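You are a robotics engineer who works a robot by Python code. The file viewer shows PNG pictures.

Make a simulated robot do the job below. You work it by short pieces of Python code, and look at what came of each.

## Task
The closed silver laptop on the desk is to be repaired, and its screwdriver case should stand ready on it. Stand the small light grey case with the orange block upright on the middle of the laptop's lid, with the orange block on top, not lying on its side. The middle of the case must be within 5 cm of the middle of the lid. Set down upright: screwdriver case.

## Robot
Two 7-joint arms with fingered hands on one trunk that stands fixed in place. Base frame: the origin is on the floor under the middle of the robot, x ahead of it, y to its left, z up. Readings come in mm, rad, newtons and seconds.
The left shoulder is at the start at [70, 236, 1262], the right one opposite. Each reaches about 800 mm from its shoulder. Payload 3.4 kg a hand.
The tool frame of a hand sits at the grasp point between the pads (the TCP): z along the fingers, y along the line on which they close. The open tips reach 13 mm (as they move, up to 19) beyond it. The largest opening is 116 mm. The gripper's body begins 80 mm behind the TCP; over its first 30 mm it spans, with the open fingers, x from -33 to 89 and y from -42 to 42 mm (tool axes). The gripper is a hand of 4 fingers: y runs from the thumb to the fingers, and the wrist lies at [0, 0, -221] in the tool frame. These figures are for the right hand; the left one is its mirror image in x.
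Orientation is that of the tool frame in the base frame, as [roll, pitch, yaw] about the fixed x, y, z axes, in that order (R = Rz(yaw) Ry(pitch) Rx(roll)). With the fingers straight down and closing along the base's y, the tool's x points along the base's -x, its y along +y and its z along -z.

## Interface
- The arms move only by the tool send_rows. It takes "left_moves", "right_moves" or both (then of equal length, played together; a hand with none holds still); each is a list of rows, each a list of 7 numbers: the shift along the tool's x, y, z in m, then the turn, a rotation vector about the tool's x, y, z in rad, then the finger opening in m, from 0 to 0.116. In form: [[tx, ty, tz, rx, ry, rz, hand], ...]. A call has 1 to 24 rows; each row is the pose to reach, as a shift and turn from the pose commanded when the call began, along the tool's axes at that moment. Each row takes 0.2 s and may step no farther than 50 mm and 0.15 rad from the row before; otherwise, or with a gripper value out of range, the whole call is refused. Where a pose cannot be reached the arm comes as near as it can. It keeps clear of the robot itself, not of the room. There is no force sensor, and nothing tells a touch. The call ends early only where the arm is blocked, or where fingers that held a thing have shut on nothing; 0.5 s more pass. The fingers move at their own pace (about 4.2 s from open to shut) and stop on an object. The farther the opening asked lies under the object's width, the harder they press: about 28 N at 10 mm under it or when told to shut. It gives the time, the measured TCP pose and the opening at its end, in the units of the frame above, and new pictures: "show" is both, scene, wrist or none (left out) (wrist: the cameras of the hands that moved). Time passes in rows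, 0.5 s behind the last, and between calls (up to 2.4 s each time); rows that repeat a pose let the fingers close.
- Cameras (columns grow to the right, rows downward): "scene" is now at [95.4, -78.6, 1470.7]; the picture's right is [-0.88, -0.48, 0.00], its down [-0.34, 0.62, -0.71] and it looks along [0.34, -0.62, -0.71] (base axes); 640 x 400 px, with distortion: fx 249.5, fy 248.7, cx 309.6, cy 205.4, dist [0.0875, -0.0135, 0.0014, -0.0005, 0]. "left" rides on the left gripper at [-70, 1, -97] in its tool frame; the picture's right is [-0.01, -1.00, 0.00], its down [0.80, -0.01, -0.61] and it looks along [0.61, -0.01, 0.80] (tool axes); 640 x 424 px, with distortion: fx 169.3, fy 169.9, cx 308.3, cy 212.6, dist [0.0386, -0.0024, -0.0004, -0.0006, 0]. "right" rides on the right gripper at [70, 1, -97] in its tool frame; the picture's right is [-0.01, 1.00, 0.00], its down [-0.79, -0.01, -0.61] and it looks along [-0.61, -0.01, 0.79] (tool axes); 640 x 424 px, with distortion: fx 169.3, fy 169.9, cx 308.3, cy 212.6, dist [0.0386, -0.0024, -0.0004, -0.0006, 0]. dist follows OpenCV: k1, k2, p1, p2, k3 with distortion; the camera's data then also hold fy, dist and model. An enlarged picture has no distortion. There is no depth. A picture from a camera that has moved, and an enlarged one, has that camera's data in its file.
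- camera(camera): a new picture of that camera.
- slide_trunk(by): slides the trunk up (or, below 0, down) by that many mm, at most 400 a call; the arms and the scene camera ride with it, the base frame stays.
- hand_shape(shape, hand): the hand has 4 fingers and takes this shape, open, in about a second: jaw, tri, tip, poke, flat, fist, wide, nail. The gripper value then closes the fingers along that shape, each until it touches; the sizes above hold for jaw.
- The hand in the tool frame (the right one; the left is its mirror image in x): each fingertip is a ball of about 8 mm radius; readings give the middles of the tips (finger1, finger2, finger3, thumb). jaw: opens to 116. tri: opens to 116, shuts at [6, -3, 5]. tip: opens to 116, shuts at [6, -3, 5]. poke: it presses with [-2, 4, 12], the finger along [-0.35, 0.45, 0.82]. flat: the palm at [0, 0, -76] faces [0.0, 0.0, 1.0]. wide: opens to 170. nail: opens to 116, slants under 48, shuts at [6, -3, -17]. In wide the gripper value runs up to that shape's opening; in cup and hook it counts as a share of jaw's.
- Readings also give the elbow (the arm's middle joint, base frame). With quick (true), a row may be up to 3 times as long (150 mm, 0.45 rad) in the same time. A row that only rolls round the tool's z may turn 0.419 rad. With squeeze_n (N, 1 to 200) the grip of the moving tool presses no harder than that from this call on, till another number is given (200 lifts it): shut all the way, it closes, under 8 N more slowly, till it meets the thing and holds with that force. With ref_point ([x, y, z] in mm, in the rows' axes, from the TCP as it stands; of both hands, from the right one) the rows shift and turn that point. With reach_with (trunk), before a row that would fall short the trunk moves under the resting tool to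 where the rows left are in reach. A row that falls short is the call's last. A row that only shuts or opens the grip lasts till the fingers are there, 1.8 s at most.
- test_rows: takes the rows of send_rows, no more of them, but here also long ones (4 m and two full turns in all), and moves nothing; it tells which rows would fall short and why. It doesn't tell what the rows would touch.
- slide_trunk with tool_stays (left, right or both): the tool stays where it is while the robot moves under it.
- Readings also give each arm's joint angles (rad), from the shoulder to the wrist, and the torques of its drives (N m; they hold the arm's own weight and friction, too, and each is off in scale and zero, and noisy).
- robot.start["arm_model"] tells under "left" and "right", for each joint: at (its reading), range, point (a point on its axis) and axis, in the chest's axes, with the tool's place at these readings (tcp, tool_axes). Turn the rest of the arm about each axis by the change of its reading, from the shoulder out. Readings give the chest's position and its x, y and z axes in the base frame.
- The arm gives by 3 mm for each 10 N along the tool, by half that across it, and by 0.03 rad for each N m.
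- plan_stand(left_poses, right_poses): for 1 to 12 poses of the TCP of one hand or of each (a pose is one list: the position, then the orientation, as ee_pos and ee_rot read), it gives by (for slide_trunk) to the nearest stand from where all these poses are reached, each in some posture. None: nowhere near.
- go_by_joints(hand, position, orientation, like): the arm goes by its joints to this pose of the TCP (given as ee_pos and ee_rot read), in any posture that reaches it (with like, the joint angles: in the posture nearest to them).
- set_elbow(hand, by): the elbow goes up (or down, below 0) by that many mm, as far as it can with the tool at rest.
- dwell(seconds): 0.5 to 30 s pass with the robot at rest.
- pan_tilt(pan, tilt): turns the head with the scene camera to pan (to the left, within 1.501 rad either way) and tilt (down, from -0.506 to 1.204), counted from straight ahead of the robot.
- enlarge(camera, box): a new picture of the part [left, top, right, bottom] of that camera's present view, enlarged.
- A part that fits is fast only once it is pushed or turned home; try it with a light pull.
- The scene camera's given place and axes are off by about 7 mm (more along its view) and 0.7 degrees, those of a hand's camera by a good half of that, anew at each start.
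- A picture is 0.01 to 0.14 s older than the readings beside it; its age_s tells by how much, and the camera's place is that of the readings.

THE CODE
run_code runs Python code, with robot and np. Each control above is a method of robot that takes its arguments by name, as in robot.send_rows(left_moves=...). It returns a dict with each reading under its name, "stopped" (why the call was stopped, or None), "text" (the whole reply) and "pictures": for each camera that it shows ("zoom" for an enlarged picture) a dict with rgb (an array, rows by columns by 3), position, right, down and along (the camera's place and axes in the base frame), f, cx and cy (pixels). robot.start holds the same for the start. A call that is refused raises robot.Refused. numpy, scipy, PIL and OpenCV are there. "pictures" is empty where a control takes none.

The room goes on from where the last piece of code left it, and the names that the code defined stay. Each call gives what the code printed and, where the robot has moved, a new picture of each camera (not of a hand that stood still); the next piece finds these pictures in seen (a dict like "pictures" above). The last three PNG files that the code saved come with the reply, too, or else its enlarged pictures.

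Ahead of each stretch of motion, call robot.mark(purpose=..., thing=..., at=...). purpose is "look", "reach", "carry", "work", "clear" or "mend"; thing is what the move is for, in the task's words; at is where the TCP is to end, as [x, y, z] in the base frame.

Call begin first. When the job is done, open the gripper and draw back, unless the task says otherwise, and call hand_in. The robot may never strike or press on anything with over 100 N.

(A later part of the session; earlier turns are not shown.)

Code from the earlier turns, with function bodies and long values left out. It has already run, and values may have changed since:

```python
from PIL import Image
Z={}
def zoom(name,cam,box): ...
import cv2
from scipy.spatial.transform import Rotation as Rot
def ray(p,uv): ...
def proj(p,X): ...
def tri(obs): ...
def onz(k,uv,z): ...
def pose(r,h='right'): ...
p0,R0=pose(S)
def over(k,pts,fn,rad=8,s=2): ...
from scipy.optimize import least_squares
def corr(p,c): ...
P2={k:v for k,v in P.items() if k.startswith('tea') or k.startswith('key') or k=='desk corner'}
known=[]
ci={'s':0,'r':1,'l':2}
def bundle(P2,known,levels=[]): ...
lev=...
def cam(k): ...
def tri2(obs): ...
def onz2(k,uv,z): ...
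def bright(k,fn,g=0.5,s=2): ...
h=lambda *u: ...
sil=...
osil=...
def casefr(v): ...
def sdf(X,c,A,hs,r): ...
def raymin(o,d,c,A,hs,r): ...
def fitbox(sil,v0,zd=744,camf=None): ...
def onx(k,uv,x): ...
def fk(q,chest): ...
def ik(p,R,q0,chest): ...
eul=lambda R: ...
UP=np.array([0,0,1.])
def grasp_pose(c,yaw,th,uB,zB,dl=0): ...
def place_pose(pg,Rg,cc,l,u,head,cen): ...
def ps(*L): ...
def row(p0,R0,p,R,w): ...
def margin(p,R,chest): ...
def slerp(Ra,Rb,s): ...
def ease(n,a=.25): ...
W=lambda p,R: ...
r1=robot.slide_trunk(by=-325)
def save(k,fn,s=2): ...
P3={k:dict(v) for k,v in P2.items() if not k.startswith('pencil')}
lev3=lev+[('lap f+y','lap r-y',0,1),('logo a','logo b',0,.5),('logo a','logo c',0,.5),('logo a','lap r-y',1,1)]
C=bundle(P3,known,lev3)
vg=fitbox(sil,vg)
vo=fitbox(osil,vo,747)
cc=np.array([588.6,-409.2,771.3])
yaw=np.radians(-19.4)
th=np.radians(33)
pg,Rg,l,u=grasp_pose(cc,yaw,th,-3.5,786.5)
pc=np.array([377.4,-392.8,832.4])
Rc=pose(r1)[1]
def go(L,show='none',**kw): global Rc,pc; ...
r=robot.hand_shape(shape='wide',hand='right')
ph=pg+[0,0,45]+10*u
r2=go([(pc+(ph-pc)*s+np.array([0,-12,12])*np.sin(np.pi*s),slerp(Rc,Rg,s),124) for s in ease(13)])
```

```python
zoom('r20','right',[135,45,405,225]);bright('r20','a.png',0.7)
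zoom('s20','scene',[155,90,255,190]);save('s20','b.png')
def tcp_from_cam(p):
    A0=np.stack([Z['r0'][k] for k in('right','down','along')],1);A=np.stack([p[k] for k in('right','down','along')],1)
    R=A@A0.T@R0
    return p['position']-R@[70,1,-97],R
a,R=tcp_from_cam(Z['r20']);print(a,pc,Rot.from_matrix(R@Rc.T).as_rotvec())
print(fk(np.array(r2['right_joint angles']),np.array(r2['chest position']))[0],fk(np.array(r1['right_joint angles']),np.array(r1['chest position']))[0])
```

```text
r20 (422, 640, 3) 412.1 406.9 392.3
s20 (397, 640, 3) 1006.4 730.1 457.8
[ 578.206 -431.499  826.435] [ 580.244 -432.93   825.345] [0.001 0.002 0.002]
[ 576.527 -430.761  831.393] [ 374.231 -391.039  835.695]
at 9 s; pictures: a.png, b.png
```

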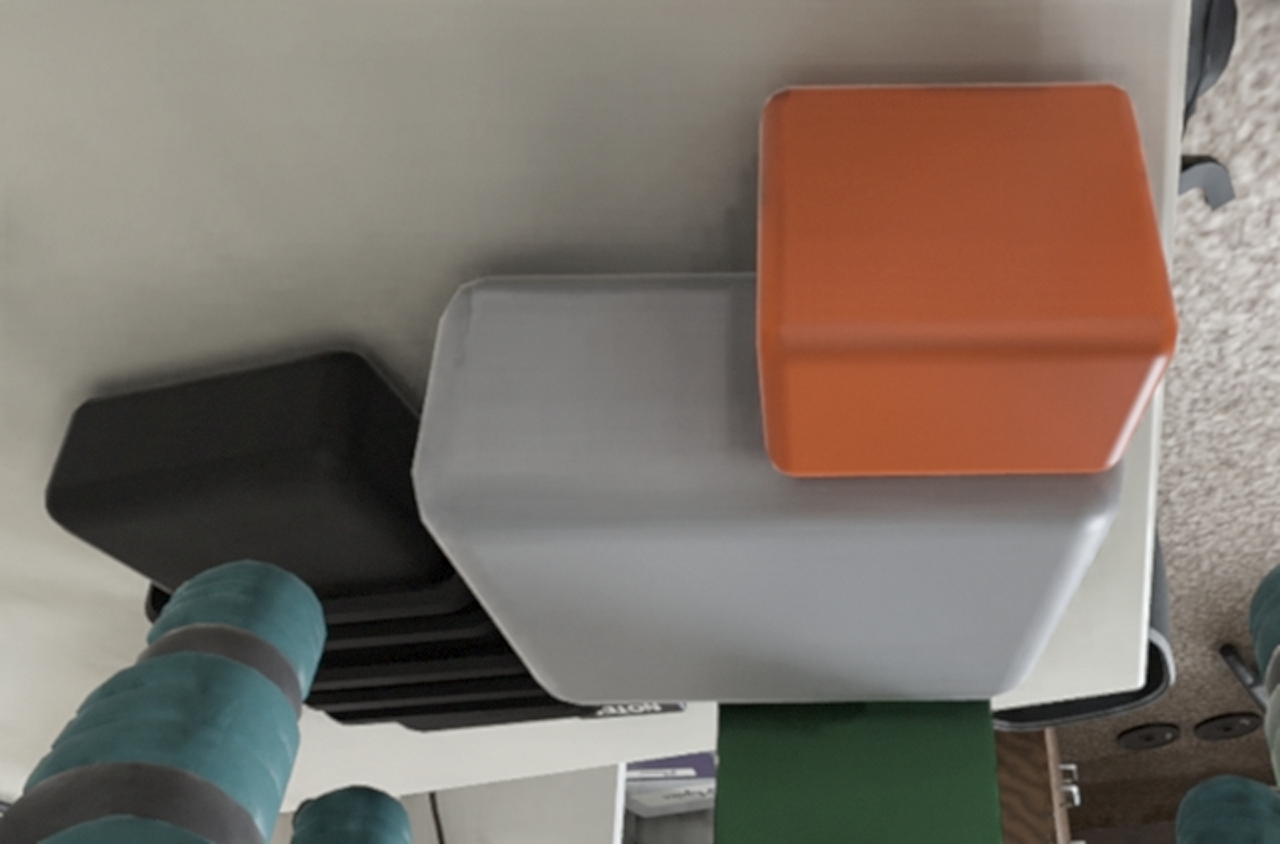

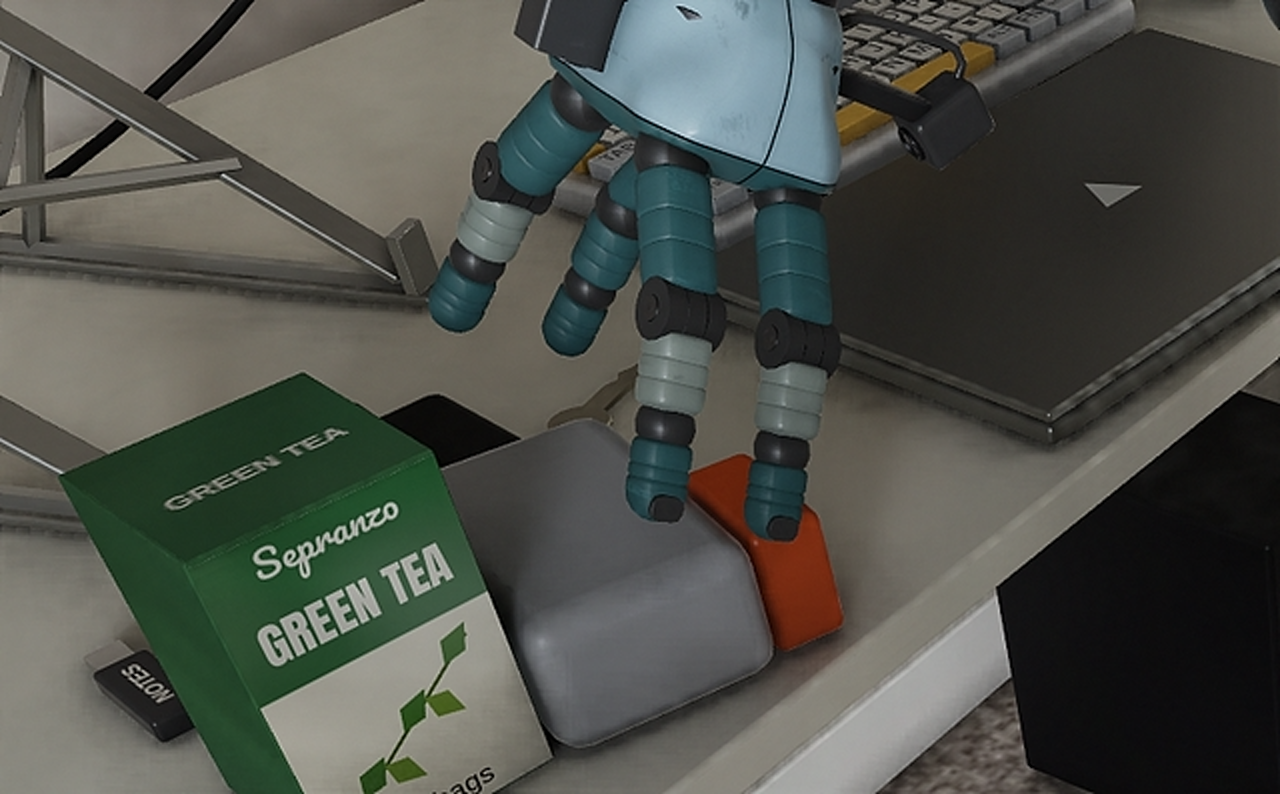

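```python
p2,R2=pose(r2);p2=(p2+a)/2
t2=np.array(r2['right_fingertips'])@R2.T+p2
print(proj(cam('s20'),t2)*2)
kn=known+[('s20',t,np.array(h(*uv)),1.0) for t,uv in zip(t2,[(774,511),(656,492),(457,304),(570,328)])]
P3['logo a']['s20']=h(1106,207);P3['logo b']['s20']=h(1143,186);P3['logo c']['s20']=h(1083,182)
P3['lap f+y']['s20']=h(1051,414);P3['lap r-y']['s20']=h(1147,29)
sil['r20']=[h(*q) for q in [(480,277),(600,274),(740,272),(445,310),(428,390),(413,470),(425,525),(490,615),(545,688),(580,702),(780,702),(985,698),(1025,680),(1070,595),(1112,518)]]
sil['s20']=[h(*q) for q in [(470,458),(565,422),(600,421),(773,650),(758,672),(670,712),(582,747)]]
osil['r20']=[h(*q) for q in [(790,87),(950,85),(1110,83),(1135,110),(1155,220),(1177,320),(1150,400),(1120,460),(1090,472),(800,477),(758,200),(757,330)]]
osil['s20']=[h(*q) for q in [(700,467),(735,455),(821,520),(843,615),(825,634),(790,650)]]
# joint fit: cameras, points, boxes
names=[n for n in P3 if not n.startswith('pad') and n not in('desk corner',)]
lv=[x for x in lev3 if x[0] in names and x[1] in names]
X0=np.array([tri2(P3[n])[0] for n in names])
def res(v):
    Cc=v[:18].reshape(3,6);g=v[18:26];o_=v[26:34];X=v[34:].reshape(-1,3);r=[]
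    cs={k:corr(Z[k],Cc[ci[k[0]]]) for k in Z}
    for n,x in zip(names,X):
        for k,uv in P3[n].items(): r+=list((proj(cs[k],x)[0]-uv)/1.5)
    for k,t,uu,s in kn:
        o,d=ray(cs[k],uu);r+=list(np.cross(d,t-o)/s)
    r+=list(Cc[0]/[5,5,10,.01,.01,.01])+list(Cc[1]/[3,3,4,.008,.008,.008])+list(Cc[2]/[3,3,4,.008,.008,.008])
    for a_,b_,dz,s in lv: r.append((X[names.index(a_),2]-X[names.index(b_),2]-dz)/s)
    for s_,w in ((sil,g),(osil,o_)):
        c,A=casefr(w)
        for k in s_:
            for uv in s_[k]: r.append(raymin(*ray(cs[k],uv),c,A,w[4:7],w[7])/0.8)
    r.append((g[2]-g[6]-X[names.index('tea fb-y'),2]+.5)/1)
    return np.array(r)
s=least_squares(res,np.r_[C.ravel(),vg,vo,X0.ravel()],x_scale=np.r_[np.tile([1,1,1,.002,.002,.002],3),np.tile([1,1,1,.02,1,1,1,1],2),np.ones(X0.size)],max_nfev=15)
C=s.x[:18].reshape(3,6);vg=s.x[18:26];vo=s.x[26:34];print(s.cost,C,vg,np.degrees(vg[3]),vo,sep='\n')
for n,x in zip(names,s.x[34:].reshape(-1,3)): print(n,x.round(1))
c,A=casefr(vg);tc=lambda X:np.r_[((X-c)@A)[:2],X[2]].round(1)
print('tips',[tc(t) for t in t2],'orange',tc(vo[:3]))
print('tips by scene',[tc(onz2('s20',h(*uv),t[2])) for t,uv in zip(t2,[(774,511),(656,492),(457,304),(570,328)])])
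print('brick foot',[tc(onz2('r20',h(*q),748)) for q in [(85,400),(335,352),(358,355),(415,412)]])
print('rib1 rear',tc(tri2(dict(s6=h(487,160),r6=h(364,750),r20=h(150,615)))[0]),'rib5 foot',tc(tri2(dict(r6=h(790,272),l7=h(222,100)))[0]))
print('rib1 top',[tc(onz2('r20',h(*q),781)) for q in [(330,622),(450,612)]])
zoom('r21','right',[190,150,260,210]);bright('r21','a.png',0.4)
```

```text
[[773.544 515.874]
 [655.614 496.623]
 [454.944 307.9  ]
 [567.887 332.127]]
51.35861215039387
[[ 5.499 -4.112 -9.379 -0.004  0.005 -0.018]
 [ 1.637  1.102  1.69  -0.008  0.013  0.001]
 [ 2.49  -2.712  4.277 -0.006  0.002  0.004]]
[ 588.928 -409.565  769.37    -0.332   55.212   37.176   25.013   10.583]
-19.037339682690337
[ 549.006 -448.789  769.469   -0.325   25.074   12.363   22.973    4.361]
tea ft+y [ 567.9 -290.1  854.8]
tea ft-y [ 557.6 -358.2  854.1]
tea rt-y [ 621.6 -367.7  853.2]
tea rt+y [ 631.9 -299.8  853.5]
tea fb+y [ 567.6 -289.9  745.5]
tea fb-y [ 557.5 -357.5  745.4]
key [ 692.8 -498.2  747.2]
keytip [ 705.2 -544.1  745.5]
lap f+y [ 533.1 -578.   758.3]
lap r+y [ 725.7 -589.1  758.2]
lap f-y [ 519.2 -880.   758.3]
tea band [ 558.  -357.8  808.1]
leaf [ 558.  -348.   803.2]
logo a [ 611.8 -720.7  760.1]
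logo b [ 610.7 -744.8  760.1]
logo c [ 634.6 -734.   760.1]
lap r-y [ 710.  -888.6  758.8]
tips [array([-73.8,  38.4, 814.6]), array([-73.2,   6.9, 834.4]), array([ 67. ,   7.7, 834.4]), array([ 66.7,  39.1, 814.9])] orange [-24.9  50.1 769.5]
tips by scene [array([-72.9,  38.9, 814.6]), array([-72.8,   7.5, 834.4]), array([ 66.2,   8.1, 834.4]), array([ 66.4,  39.5, 814.9])]
brick foot [array([131.3,   9.6, 748. ]), array([ 78. ,  20.2, 748. ]), array([ 74.3,  19.5, 748. ]), array([ 70.3,   5.9, 748. ])]
rib1 rear [134.7 -21.  776.7] rib5 foot [ 50.9 -60.3 747.9]
rib1 top [array([ 93.4, -16.8, 781. ]), array([ 67.1, -13.3, 781. ])]
r21 (422, 640, 3) 1206.2 904.1 440.4
at 9 s; pictures: a.png
```

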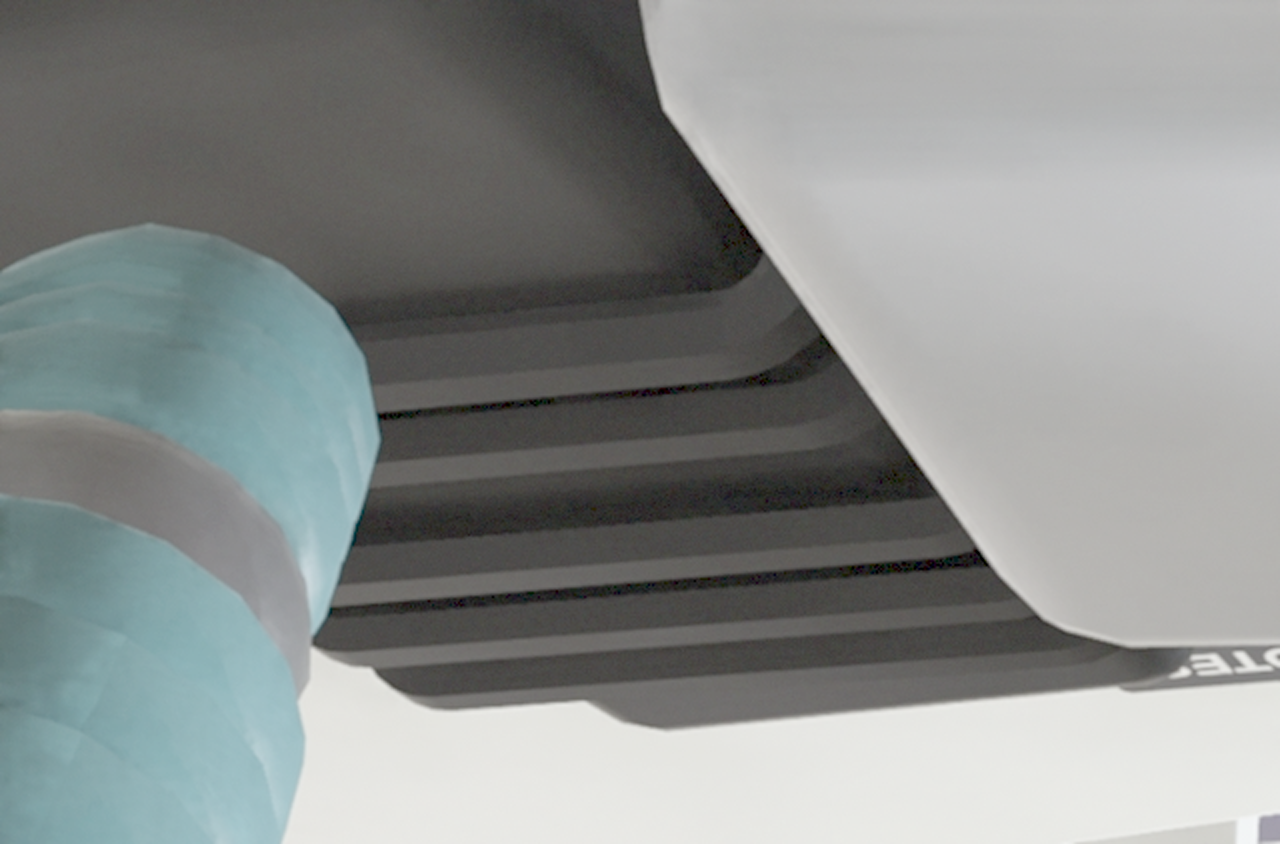

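```python
dv=-8.8*u+1.0*l-49*UP
robot.mark(purpose='reach',thing='screwdriver case',at=[float(a) for a in (pc+dv).round()])
L=[(pc+(-8.8*u)*s**1.5+1.0*l*min(1,2*s)-49*UP*s,Rc,124) for s in (.15,.42,.68,.86,.96,1)]
r3=go(L)
zoom('r30','right',[135,105,465,320]);bright('r30','a.png',0.7)
zoom('s30','scene',[160,115,250,195]);save('s30','b.png')
p3,R3=pose(r3);p3=(p3+tcp_from_cam(Z['r30'])[0])/2
t3=np.array(r3['right_fingertips'])@R3.T+p3;print([tc(t) for t in t3])
```

```text
stopped None err [-1.71   0.761  1.755] [0.003 0.001 0.003]
time: 10.8
right_ee_pos: [582.4, -424.2, 778.1]
right_ee_rot: [3.139, 0.578, -1.908]
right_gripper_width: 123.8
right_shape: wide
right_fingertips: [[18.7, 70.5, 2.6], [-18.5, 70.0, 3.2], [-18.4, -70.2, 2.8], [18.6, -70.0, 2.0]]
right_joint angles: [-1.145, 2.297, 0.656, 0.74, -0.36, 1.408, -0.047]
right_joint torques: [12.91, 3.42, 3.24, -2.58, 0.34, 0.11, -0.06]
right_elbow: [255.5, -429.9, 998.6]
right joints allow a turn about the tool's z of: [3.316, -2.967]
trunk travel left (down, up): [-443.0, 497.0]
chest position: [3.4, -1.3, 937.8]
chest axes: [[1.0, 0.0, -0.0032], [0.0, 1.0, 0.0016], [0.0032, -0.0016, 1.0]]
head pan, tilt: [-1.07, 0.78]
r30 (422, 640, 3) 338.7 334.5 211.1
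s30 (397, 640, 3) 1250.4 831.4 448.0
[array([-71.1,  30.2, 765.7]), array([-70.5,  -1.3, 785.5]), array([ 69.7,  -0.5, 785.5]), array([ 69.4,  31. , 765.9])]
at 11 s; pictures: scene, right, a.png, b.png
```

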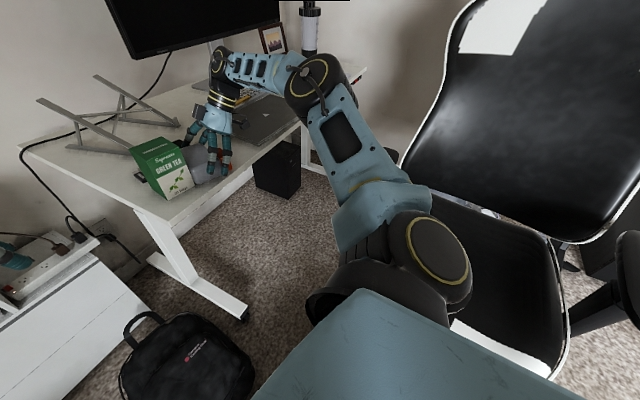

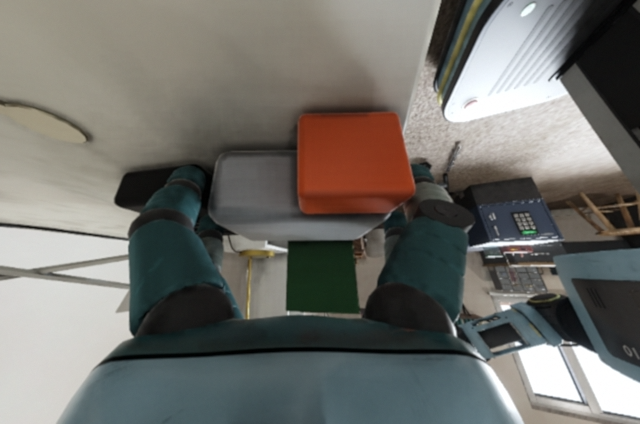

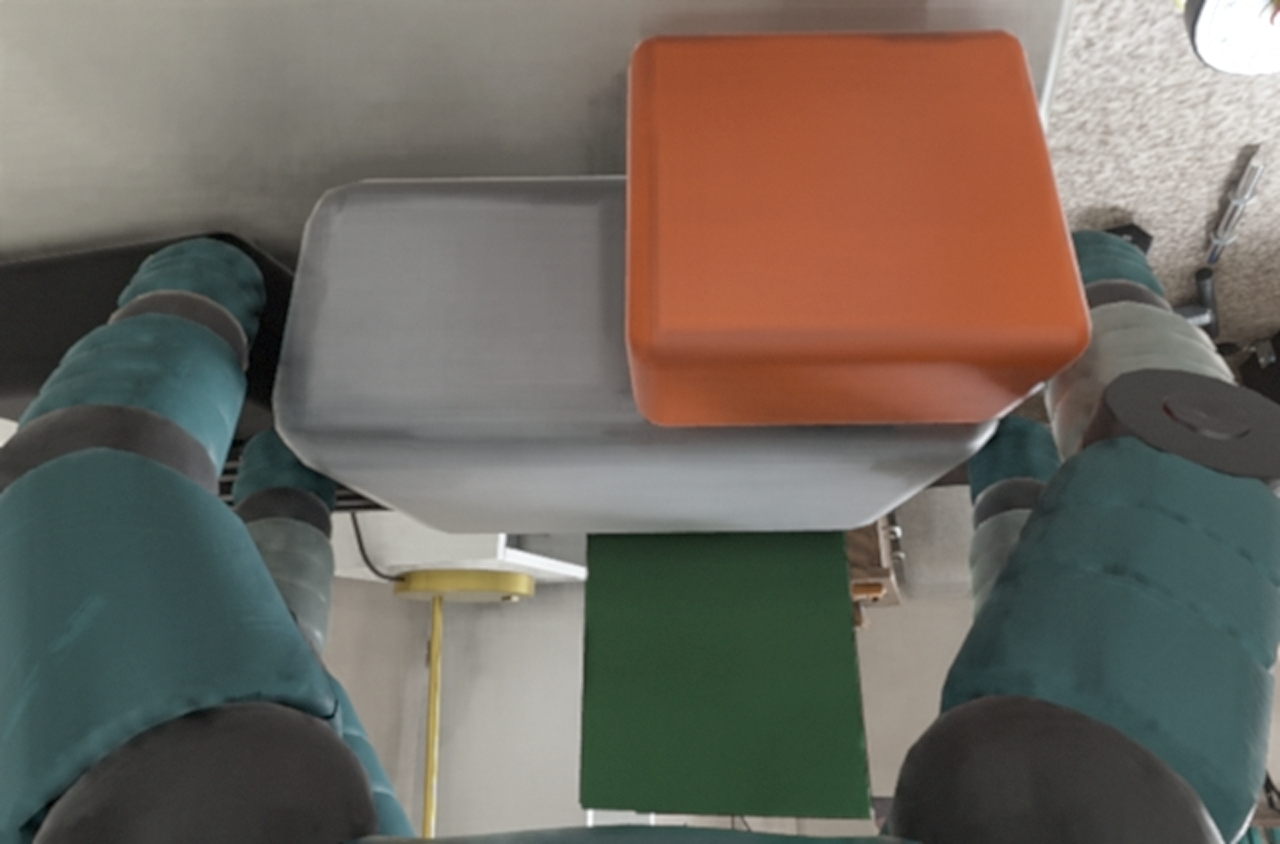

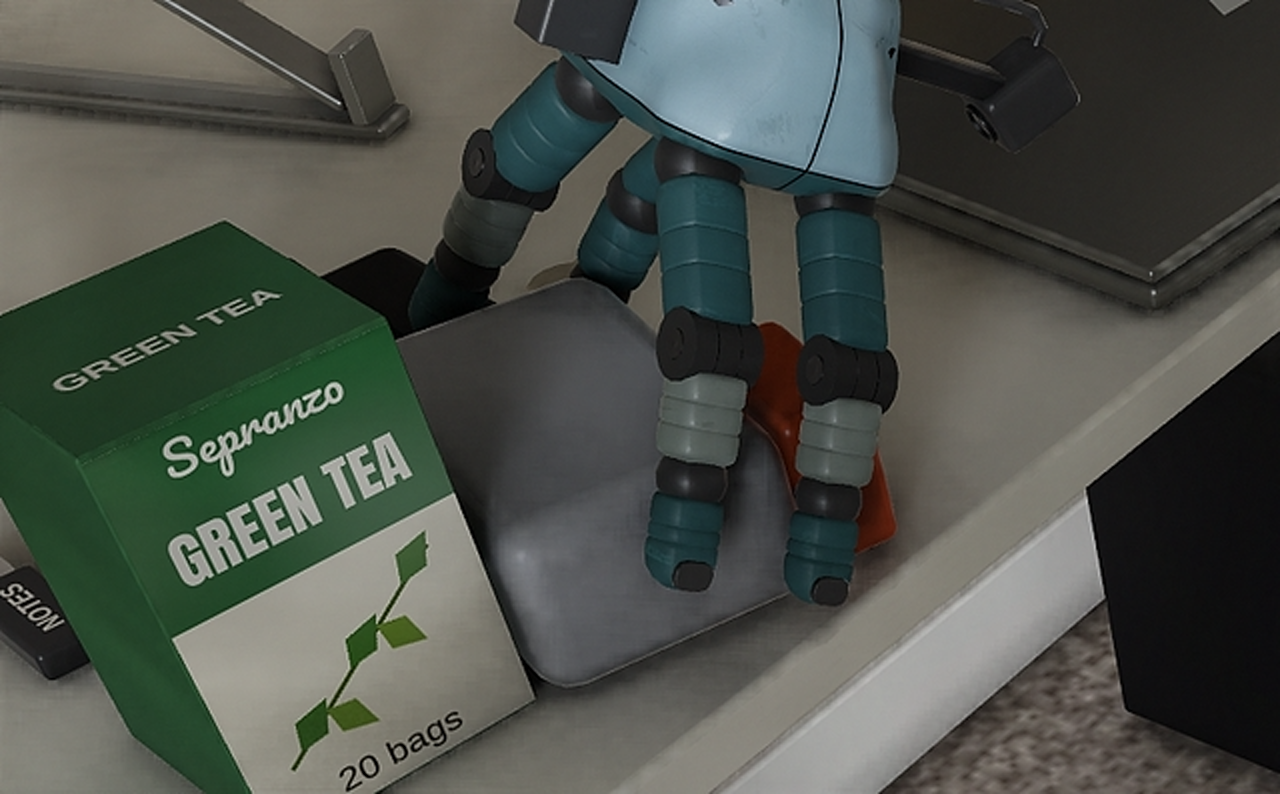

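```python
r4=go([(pc,Rc,96)],squeeze_n=24)
zoom('r40','right',[135,105,465,320]);bright('r40','a.png',0.7)
zoom('s40','scene',[160,115,250,195]);save('s40','b.png')
p4,R4=pose(r4);p4=(p4+tcp_from_cam(Z['r40'])[0])/2
t4=np.array(r4['right_fingertips'])@R4.T+p4;print([tc(t) for t in t4])
```

```text
stopped None err [-1.31   0.461  1.455] [ 0.002 -0.     0.002]
time: 11.9
right_ee_pos: [582.8, -424.5, 777.8]
right_ee_rot: [3.141, 0.578, -1.908]
right_gripper_width: 108.0
right_shape: wide
right_fingertips: [[19.5, 59.7, 4.4], [-19.5, 59.4, 4.8], [-18.4, -63.4, 4.5], [19.1, -65.2, 4.9]]
right_joint angles: [-1.143, 2.295, 0.656, 0.742, -0.36, 1.408, -0.047]
right_joint torques: [12.1, 3.77, 3.22, -2.29, 0.3, 0.16, -0.08]
right_elbow: [256.4, -432.6, 994.7]
right joints allow a turn about the tool's z of: [3.316, -2.967]
trunk travel left (down, up): [-443.0, 497.0]
chest position: [3.1, -1.3, 937.8]
chest axes: [[1.0, -0.0001, -0.0029], [0.0001, 1.0, 0.0016], [0.0029, -0.0016, 1.0]]
head pan, tilt: [-1.07, 0.78]
r40 (422, 640, 3) 338.7 334.5 211.1
s40 (397, 640, 3) 1250.4 831.4 448.0
[array([-60.7,  29.5, 764. ]), array([-60.2,  -3.3, 785. ]), array([ 62.6,  -1.7, 784.6]), array([ 64.2,  29.5, 763.7])]
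at 12 s; pictures: scene, right, a.png, b.png
```

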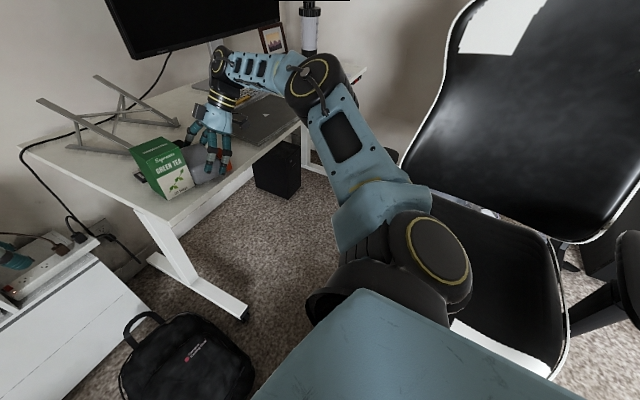

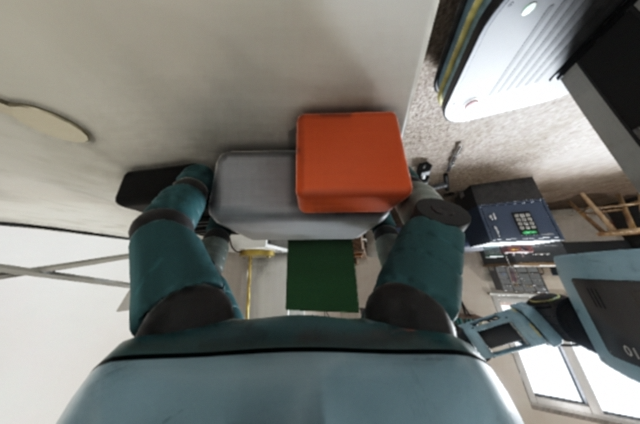

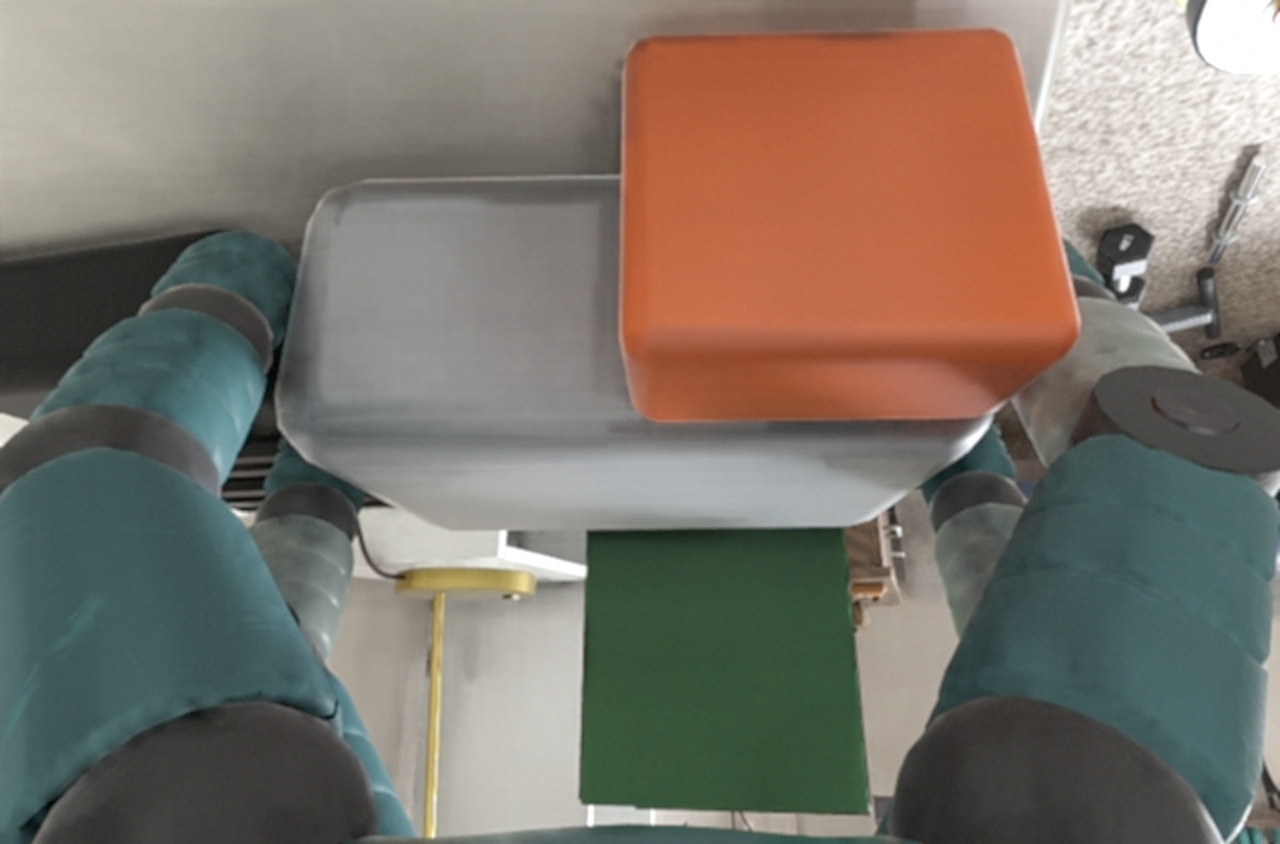

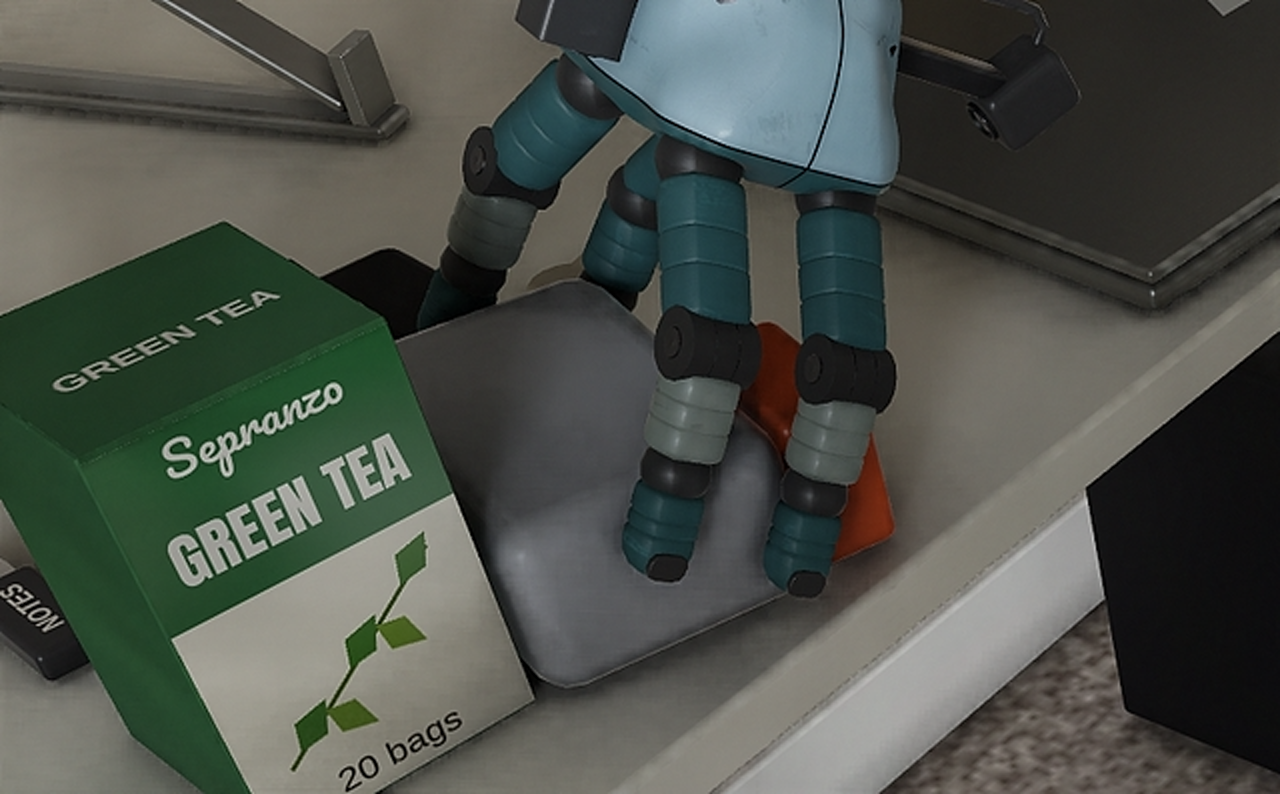

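```python
lid=np.array([622,-734,759.7])
cc=vg[:3]+0.7*l;yaw=vg[3]+0.005
l=np.array([np.cos(yaw),np.sin(yaw),0]);u=np.array([np.sin(yaw),-np.cos(yaw),0])
off=p4-pc;Roff=Rc.T@R4
c_t=R4.T@(cc-p4);A_t=R4.T@np.stack([l,u,-UP],1)
pp,Rp=place_pose(p4,R4,cc,l,u,np.radians(-48),lid+[0,0,37.2])
Rp=Rp@Roff.T;pp=pp-off
corners=np.array([[a*44.6,b*26.6,d*14.4] for a in(-1,1) for b in(-1,1) for d in(-1,1)])
def casepts(p,R): return p+off+(c_t+corners@A_t.T)@R.T
lift=[(pc+z*UP+du*u-dl*l,Rc,96) for z,du,dl in [(4,2,0),(12,6,1),(24,11,3),(36,15,6)]]
pl_=lift[-1][0];pe=pp+[0,0,22]
def bez(P,s):
    P=[np.array(x,float) for x in P]
    while len(P)>1:P=[a+(b-a)*s for a,b in zip(P,P[1:])]
    return P[0]
sh=np.array(r4['chest position'])+[69,-234.4,-2]
carry=[]
for s in ease(19,.2):
    R=slerp(Rc,Rp,s);p=bez([pl_,[520,-520,880],[545,-665,865],pe],s);carry.append((p,R,96))
    cp=casepts(p,R);print(round(s,2),p.round(),'low',(cp[:,2].min()-10.6).round(),'cx',cp.mean(0).round(),'reach',np.linalg.norm(W(p,R)-sh).round(),'cam z',(p+R@[89,0,-80])[2].round())
print(Rot.from_matrix(Rc.T@Rp).magnitude()*np.diff(ease(19,.2)).max())
print(robot.test_rows(right_moves=[row(pc,Rc,*x) for x in lift+carry+[(pp-[0,0,4],Rp,96)]])['text'])
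```

```text
0.01 [ 572. -439.  814.] low 781.0 cx [ 578. -424.  807.] reach 562.0 cam z 834.0
0.03 [ 568. -446.  819.] low 784.0 cx [ 574. -431.  811.] reach 560.0 cam z 843.0
0.08 [ 562. -458.  827.] low 787.0 cx [ 567. -443.  818.] reach 558.0 cam z 858.0
0.14 [ 556. -475.  836.] low 792.0 cx [ 560. -461.  826.] reach 555.0 cam z 877.0
0.2 [ 550. -494.  844.] low 795.0 cx [ 554. -482.  833.] reach 553.0 cam z 896.0
0.27 [ 547. -515.  850.] low 797.0 cx [ 550. -504.  838.] reach 551.0 cam z 913.0
0.34 [ 545. -536.  855.] low 797.0 cx [ 548. -526.  842.] reach 549.0 cam z 927.0
0.4 [ 545. -558.  858.] low 798.0 cx [ 548. -549.  844.] reach 546.0 cam z 940.0
0.47 [ 547. -579.  860.] low 797.0 cx [ 550. -572.  845.] reach 544.0 cam z 950.0
0.53 [ 550. -601.  860.] low 796.0 cx [ 553. -595.  845.] reach 542.0 cam z 958.0
0.6 [ 555. -622.  859.] low 794.0 cx [ 558. -618.  844.] reach 540.0 cam z 963.0
0.66 [ 561. -643.  857.] low 792.0 cx [ 565. -640.  841.] reach 539.0 cam z 967.0
0.73 [ 569. -662.  854.] low 790.0 cx [ 573. -661.  838.] reach 538.0 cam z 968.0
0.8 [ 579. -681.  850.] low 788.0 cx [ 583. -681.  834.] reach 539.0 cam z 967.0
0.86 [ 589. -698.  845.] low 786.0 cx [ 594. -700.  830.] reach 541.0 cam z 964.0
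0.92 [ 600. -713.  840.] low 784.0 cx [ 606. -716.  825.] reach 544.0 cam z 959.0
0.97 [ 609. -722.  836.] low 783.0 cx [ 615. -726.  822.] reach 547.0 cam z 955.0
0.99 [ 614. -727.  834.] low 782.0 cx [ 620. -732.  820.] reach 550.0 cam z 952.0
1.0 [ 616. -729.  833.] low 782.0 cx [ 622. -734.  819.] reach 550.0 cam z 951.0
0.12026959403462252
every row is in reach
right fingertips at the last pose, as now bent (base frame): [[580.0, -779.0, 821.0], [567.0, -763.0, 789.0], [657.0, -681.0, 791.0], [672.0, -695.0, 823.0]]
at 12 s; pictures: scene
```

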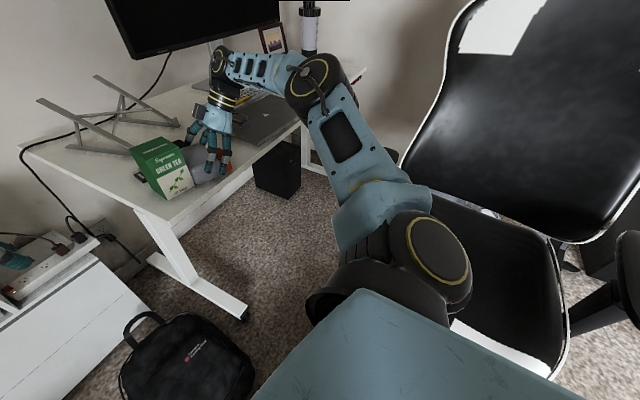

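```python
robot.mark(purpose='carry',thing='screwdriver case',at=[float(a) for a in pp.round()])
r5=go(lift)
zoom('r50','right',[135,105,465,320]);bright('r50','a.png',0.7)
zoom('s50','scene',[130,105,250,205]);save('s50','b.png')
```

```text
stopped None err [-2.206  0.536  0.355] [0.002 0.001 0.002]
time: 13.2
right_ee_pos: [571.4, -436.7, 812.7]
right_ee_rot: [3.14, 0.578, -1.908]
right_gripper_width: 107.7
right_shape: wide
right_fingertips: [[19.5, 59.7, 4.4], [-19.5, 59.4, 4.8], [-18.4, -63.4, 4.5], [19.1, -65.2, 4.9]]
right_joint angles: [-1.052, 2.274, 0.632, 0.74, -0.384, 1.484, -0.026]
right_joint torques: [13.12, 5.09, 4.08, -3.48, 0.68, 0.15, -0.14]
right_elbow: [247.1, -435.6, 1013.9]
right joints allow a turn about the tool's z of: [3.142, -2.967]
trunk travel left (down, up): [-443.0, 497.0]
chest position: [3.4, -1.5, 937.8]
chest axes: [[1.0, 0.0, -0.0032], [0.0, 1.0, 0.0018], [0.0032, -0.0018, 1.0]]
head pan, tilt: [-1.07, 0.78]
r50 (422, 640, 3) 338.7 334.5 211.1
s50 (397, 640, 3) 1003.1 784.8 398.3
at 13 s; pictures: scene, right, a.png, b.png
```

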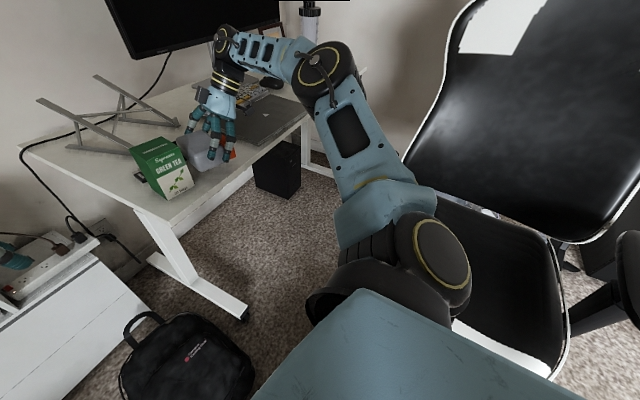

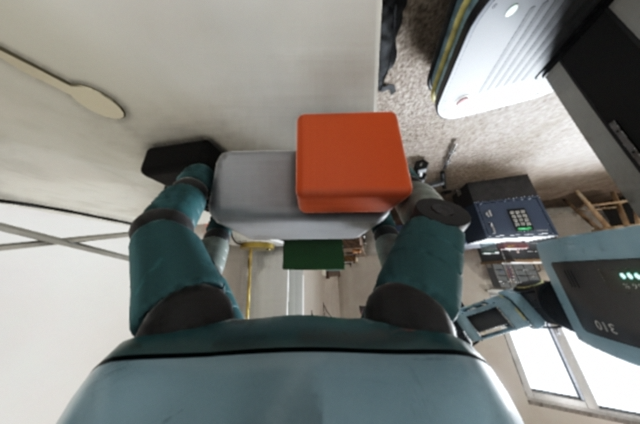

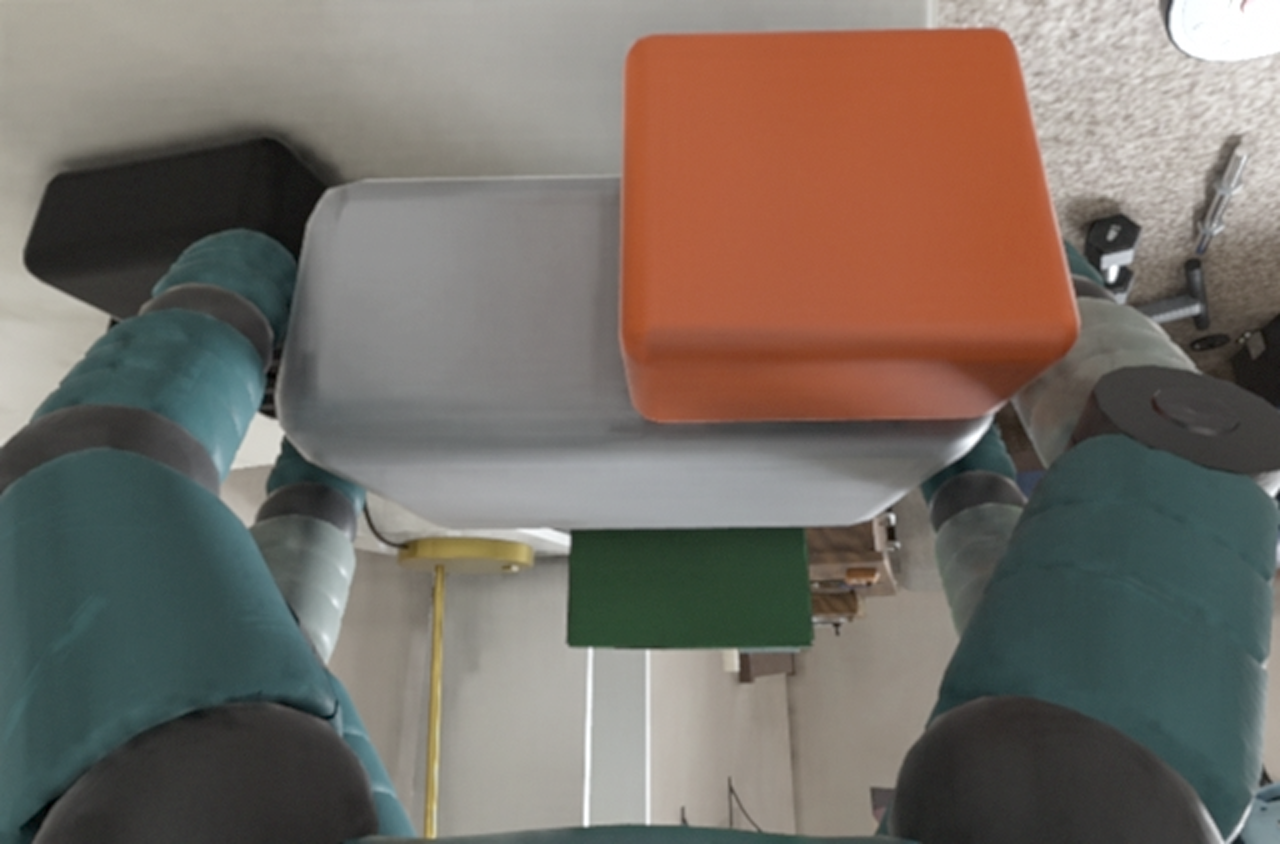

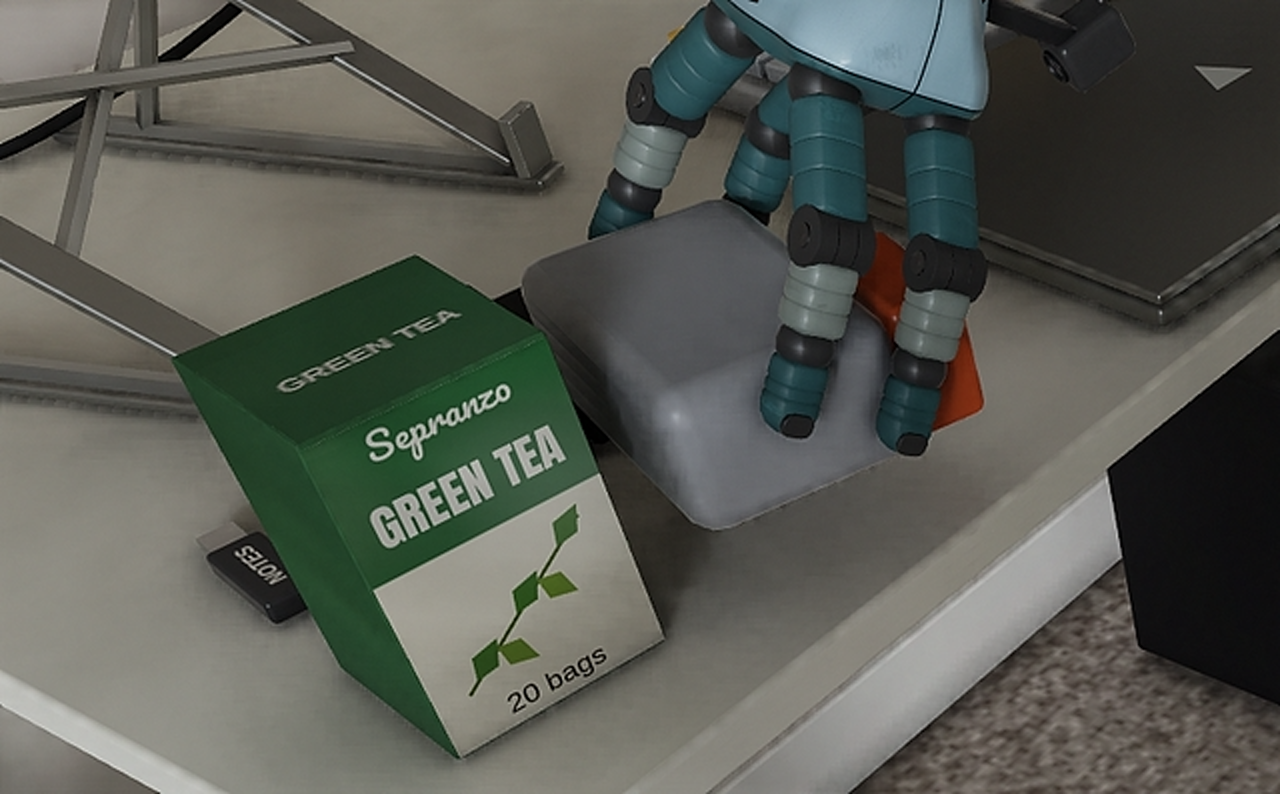

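```python
r6=go(carry)
zoom('r60','right',[135,105,465,320]);bright('r60','a.png',0.7)
zoom('s60','scene',[210,55,330,165]);save('s60','b.png')
```

```text
stopped None err [-0.783  1.346  0.79 ] [0.    0.002 0.001]
time: 18.4
right_ee_pos: [615.2, -727.8, 833.6]
right_ee_rot: [-3.124, -0.993, -0.852]
right_gripper_width: 107.7
right_shape: wide
right_fingertips: [[19.5, 59.7, 4.4], [-19.5, 59.4, 4.8], [-18.4, -63.4, 4.5], [18.6, -65.0, 4.1]]
right_joint angles: [-0.908, 2.241, 0.197, 0.885, -1.541, 0.459, -0.562]
right_joint torques: [12.49, 7.12, 3.31, -5.17, -0.43, -0.6, -0.13]
right_elbow: [225.3, -447.4, 1021.8]
right joints allow a turn about the tool's z of: [3.491, -2.443]
trunk travel left (down, up): [-443.0, 497.0]
chest position: [3.5, -1.8, 938.1]
chest axes: [[1.0, 0.0, -0.0034], [0.0, 1.0, 0.0022], [0.0034, -0.0022, 1.0]]
head pan, tilt: [-1.07, 0.78]
r60 (422, 640, 3) 338.7 334.5 211.1
s60 (397, 640, 3) 925.0 463.9 544.9
at 18 s; pictures: scene, right, a.png, b.png
```

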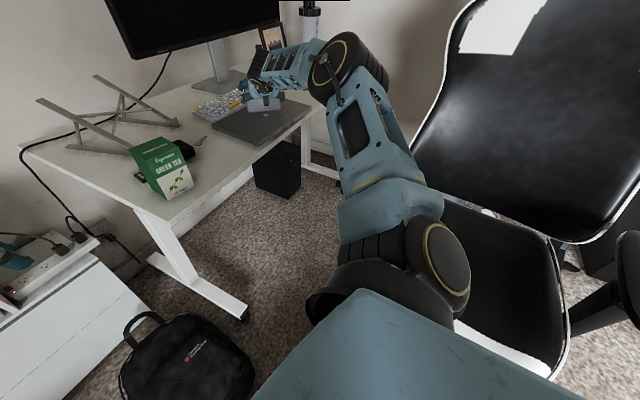

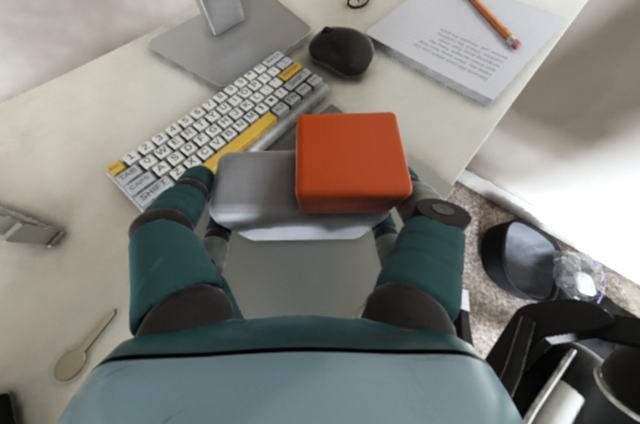

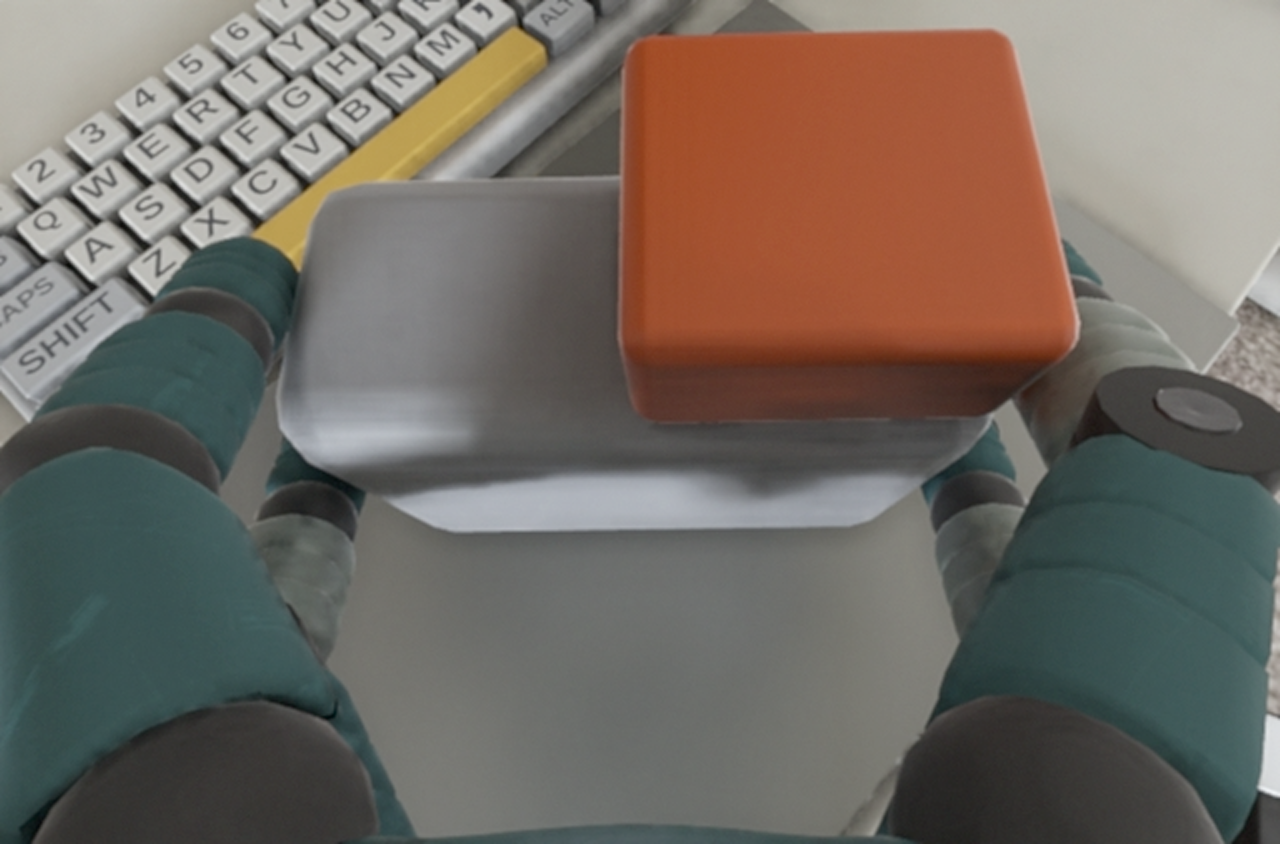

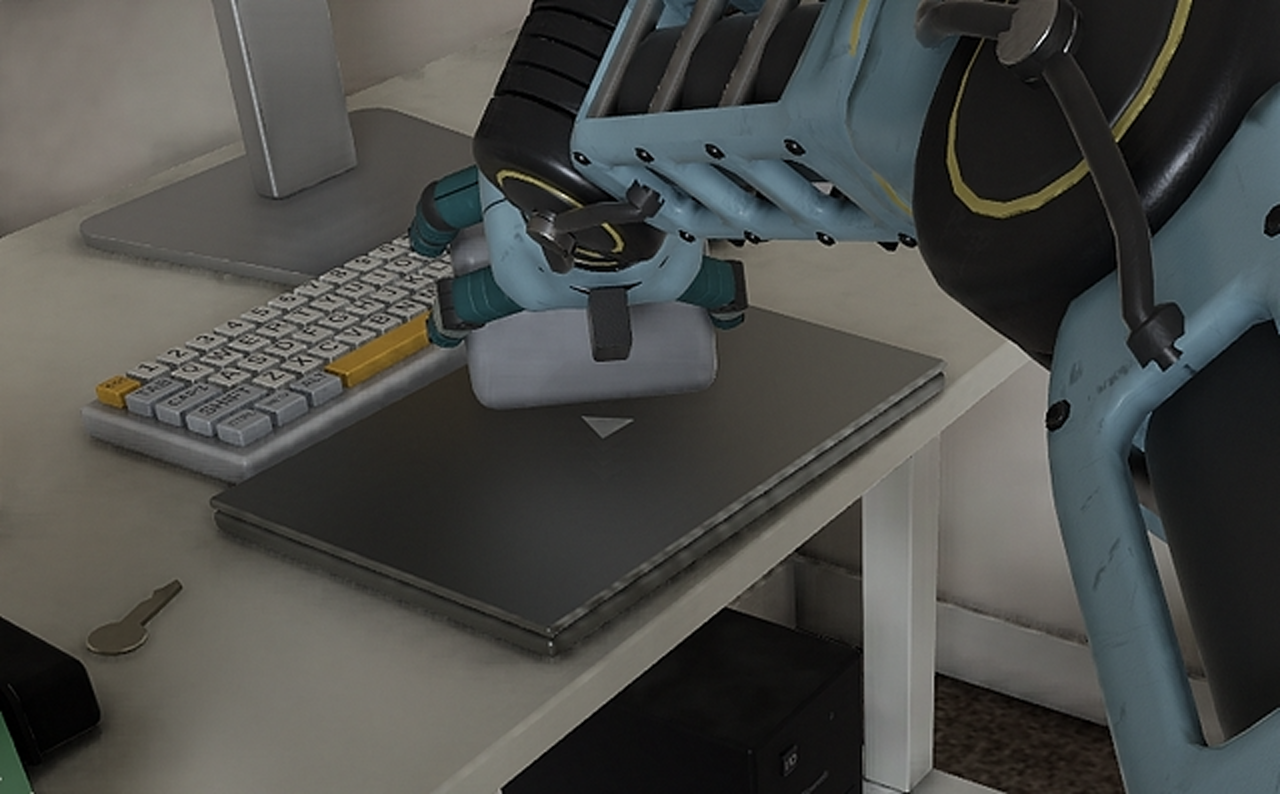

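```python
print(tri2(dict(r60=h(1237,322),s60=h(943,362),s3=(457,183))))
print(tri2(dict(r60=h(760,-1),s20=h(1147,29),s3=h(650,260),r11=h(522,681))))
print(tri2(dict(s60=h(212,500),s3=(151,269),r3=(528,300))),tri2(dict(s60=h(551,628),s3=(294,345),r3=(495,107),l3=(240,319))))
print(tri2(dict(s60=h(603,439),**P3['logo a'])))
p6,R6=pose(r6);p6=(p6+tcp_from_cam(Z['r60'])[0])/2
c6=p6+R6@c_t;A6=R6@A_t;print(c6,A6[:,1],'bottom',c6[2]-37.2)
print([round(raymin(*ray(cam('s60'),h(*q)),c6,A6,vg[4:7],vg[7]),1) for q in [(500,409),(600,400),(690,393),(469,360),(717,360)]])
print([round(raymin(*ray(cam('r60'),h(*q)),c6,A6,vg[4:7],vg[7]),1) for q in [(400,181),(600,177),(470,532),(830,526),(285,350)]])
```

```text
(array([ 519.5, -881.4,  758.3]), array([2.2, 1.9, 0.7]))
(array([ 711.6, -891.1,  757.8]), array([1.6, 1.3, 1.2, 0.5]))
(array([ 726.2, -590.3,  757.2]), array([1.3, 1.6, 0.7])) (array([ 532.8, -577.8,  759. ]), array([0.2, 0.3, 1.4, 1.2]))
(array([ 611.5, -720.2,  760.5]), array([0.5, 0.3, 0.2, 0.7, 0.5]))
[ 622.489 -733.318  818.245] [-0.  0.  1.] bottom 781.0445191159102
[np.float64(2.9), np.float64(2.5), np.float64(2.6), np.float64(-0.1), np.float64(-0.7)]
[np.float64(-0.1), np.float64(0.1), np.float64(0.0), np.float64(-0.4), np.float64(-0.2)]
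at 18 s; pictures: none, as the robot has not moved
```

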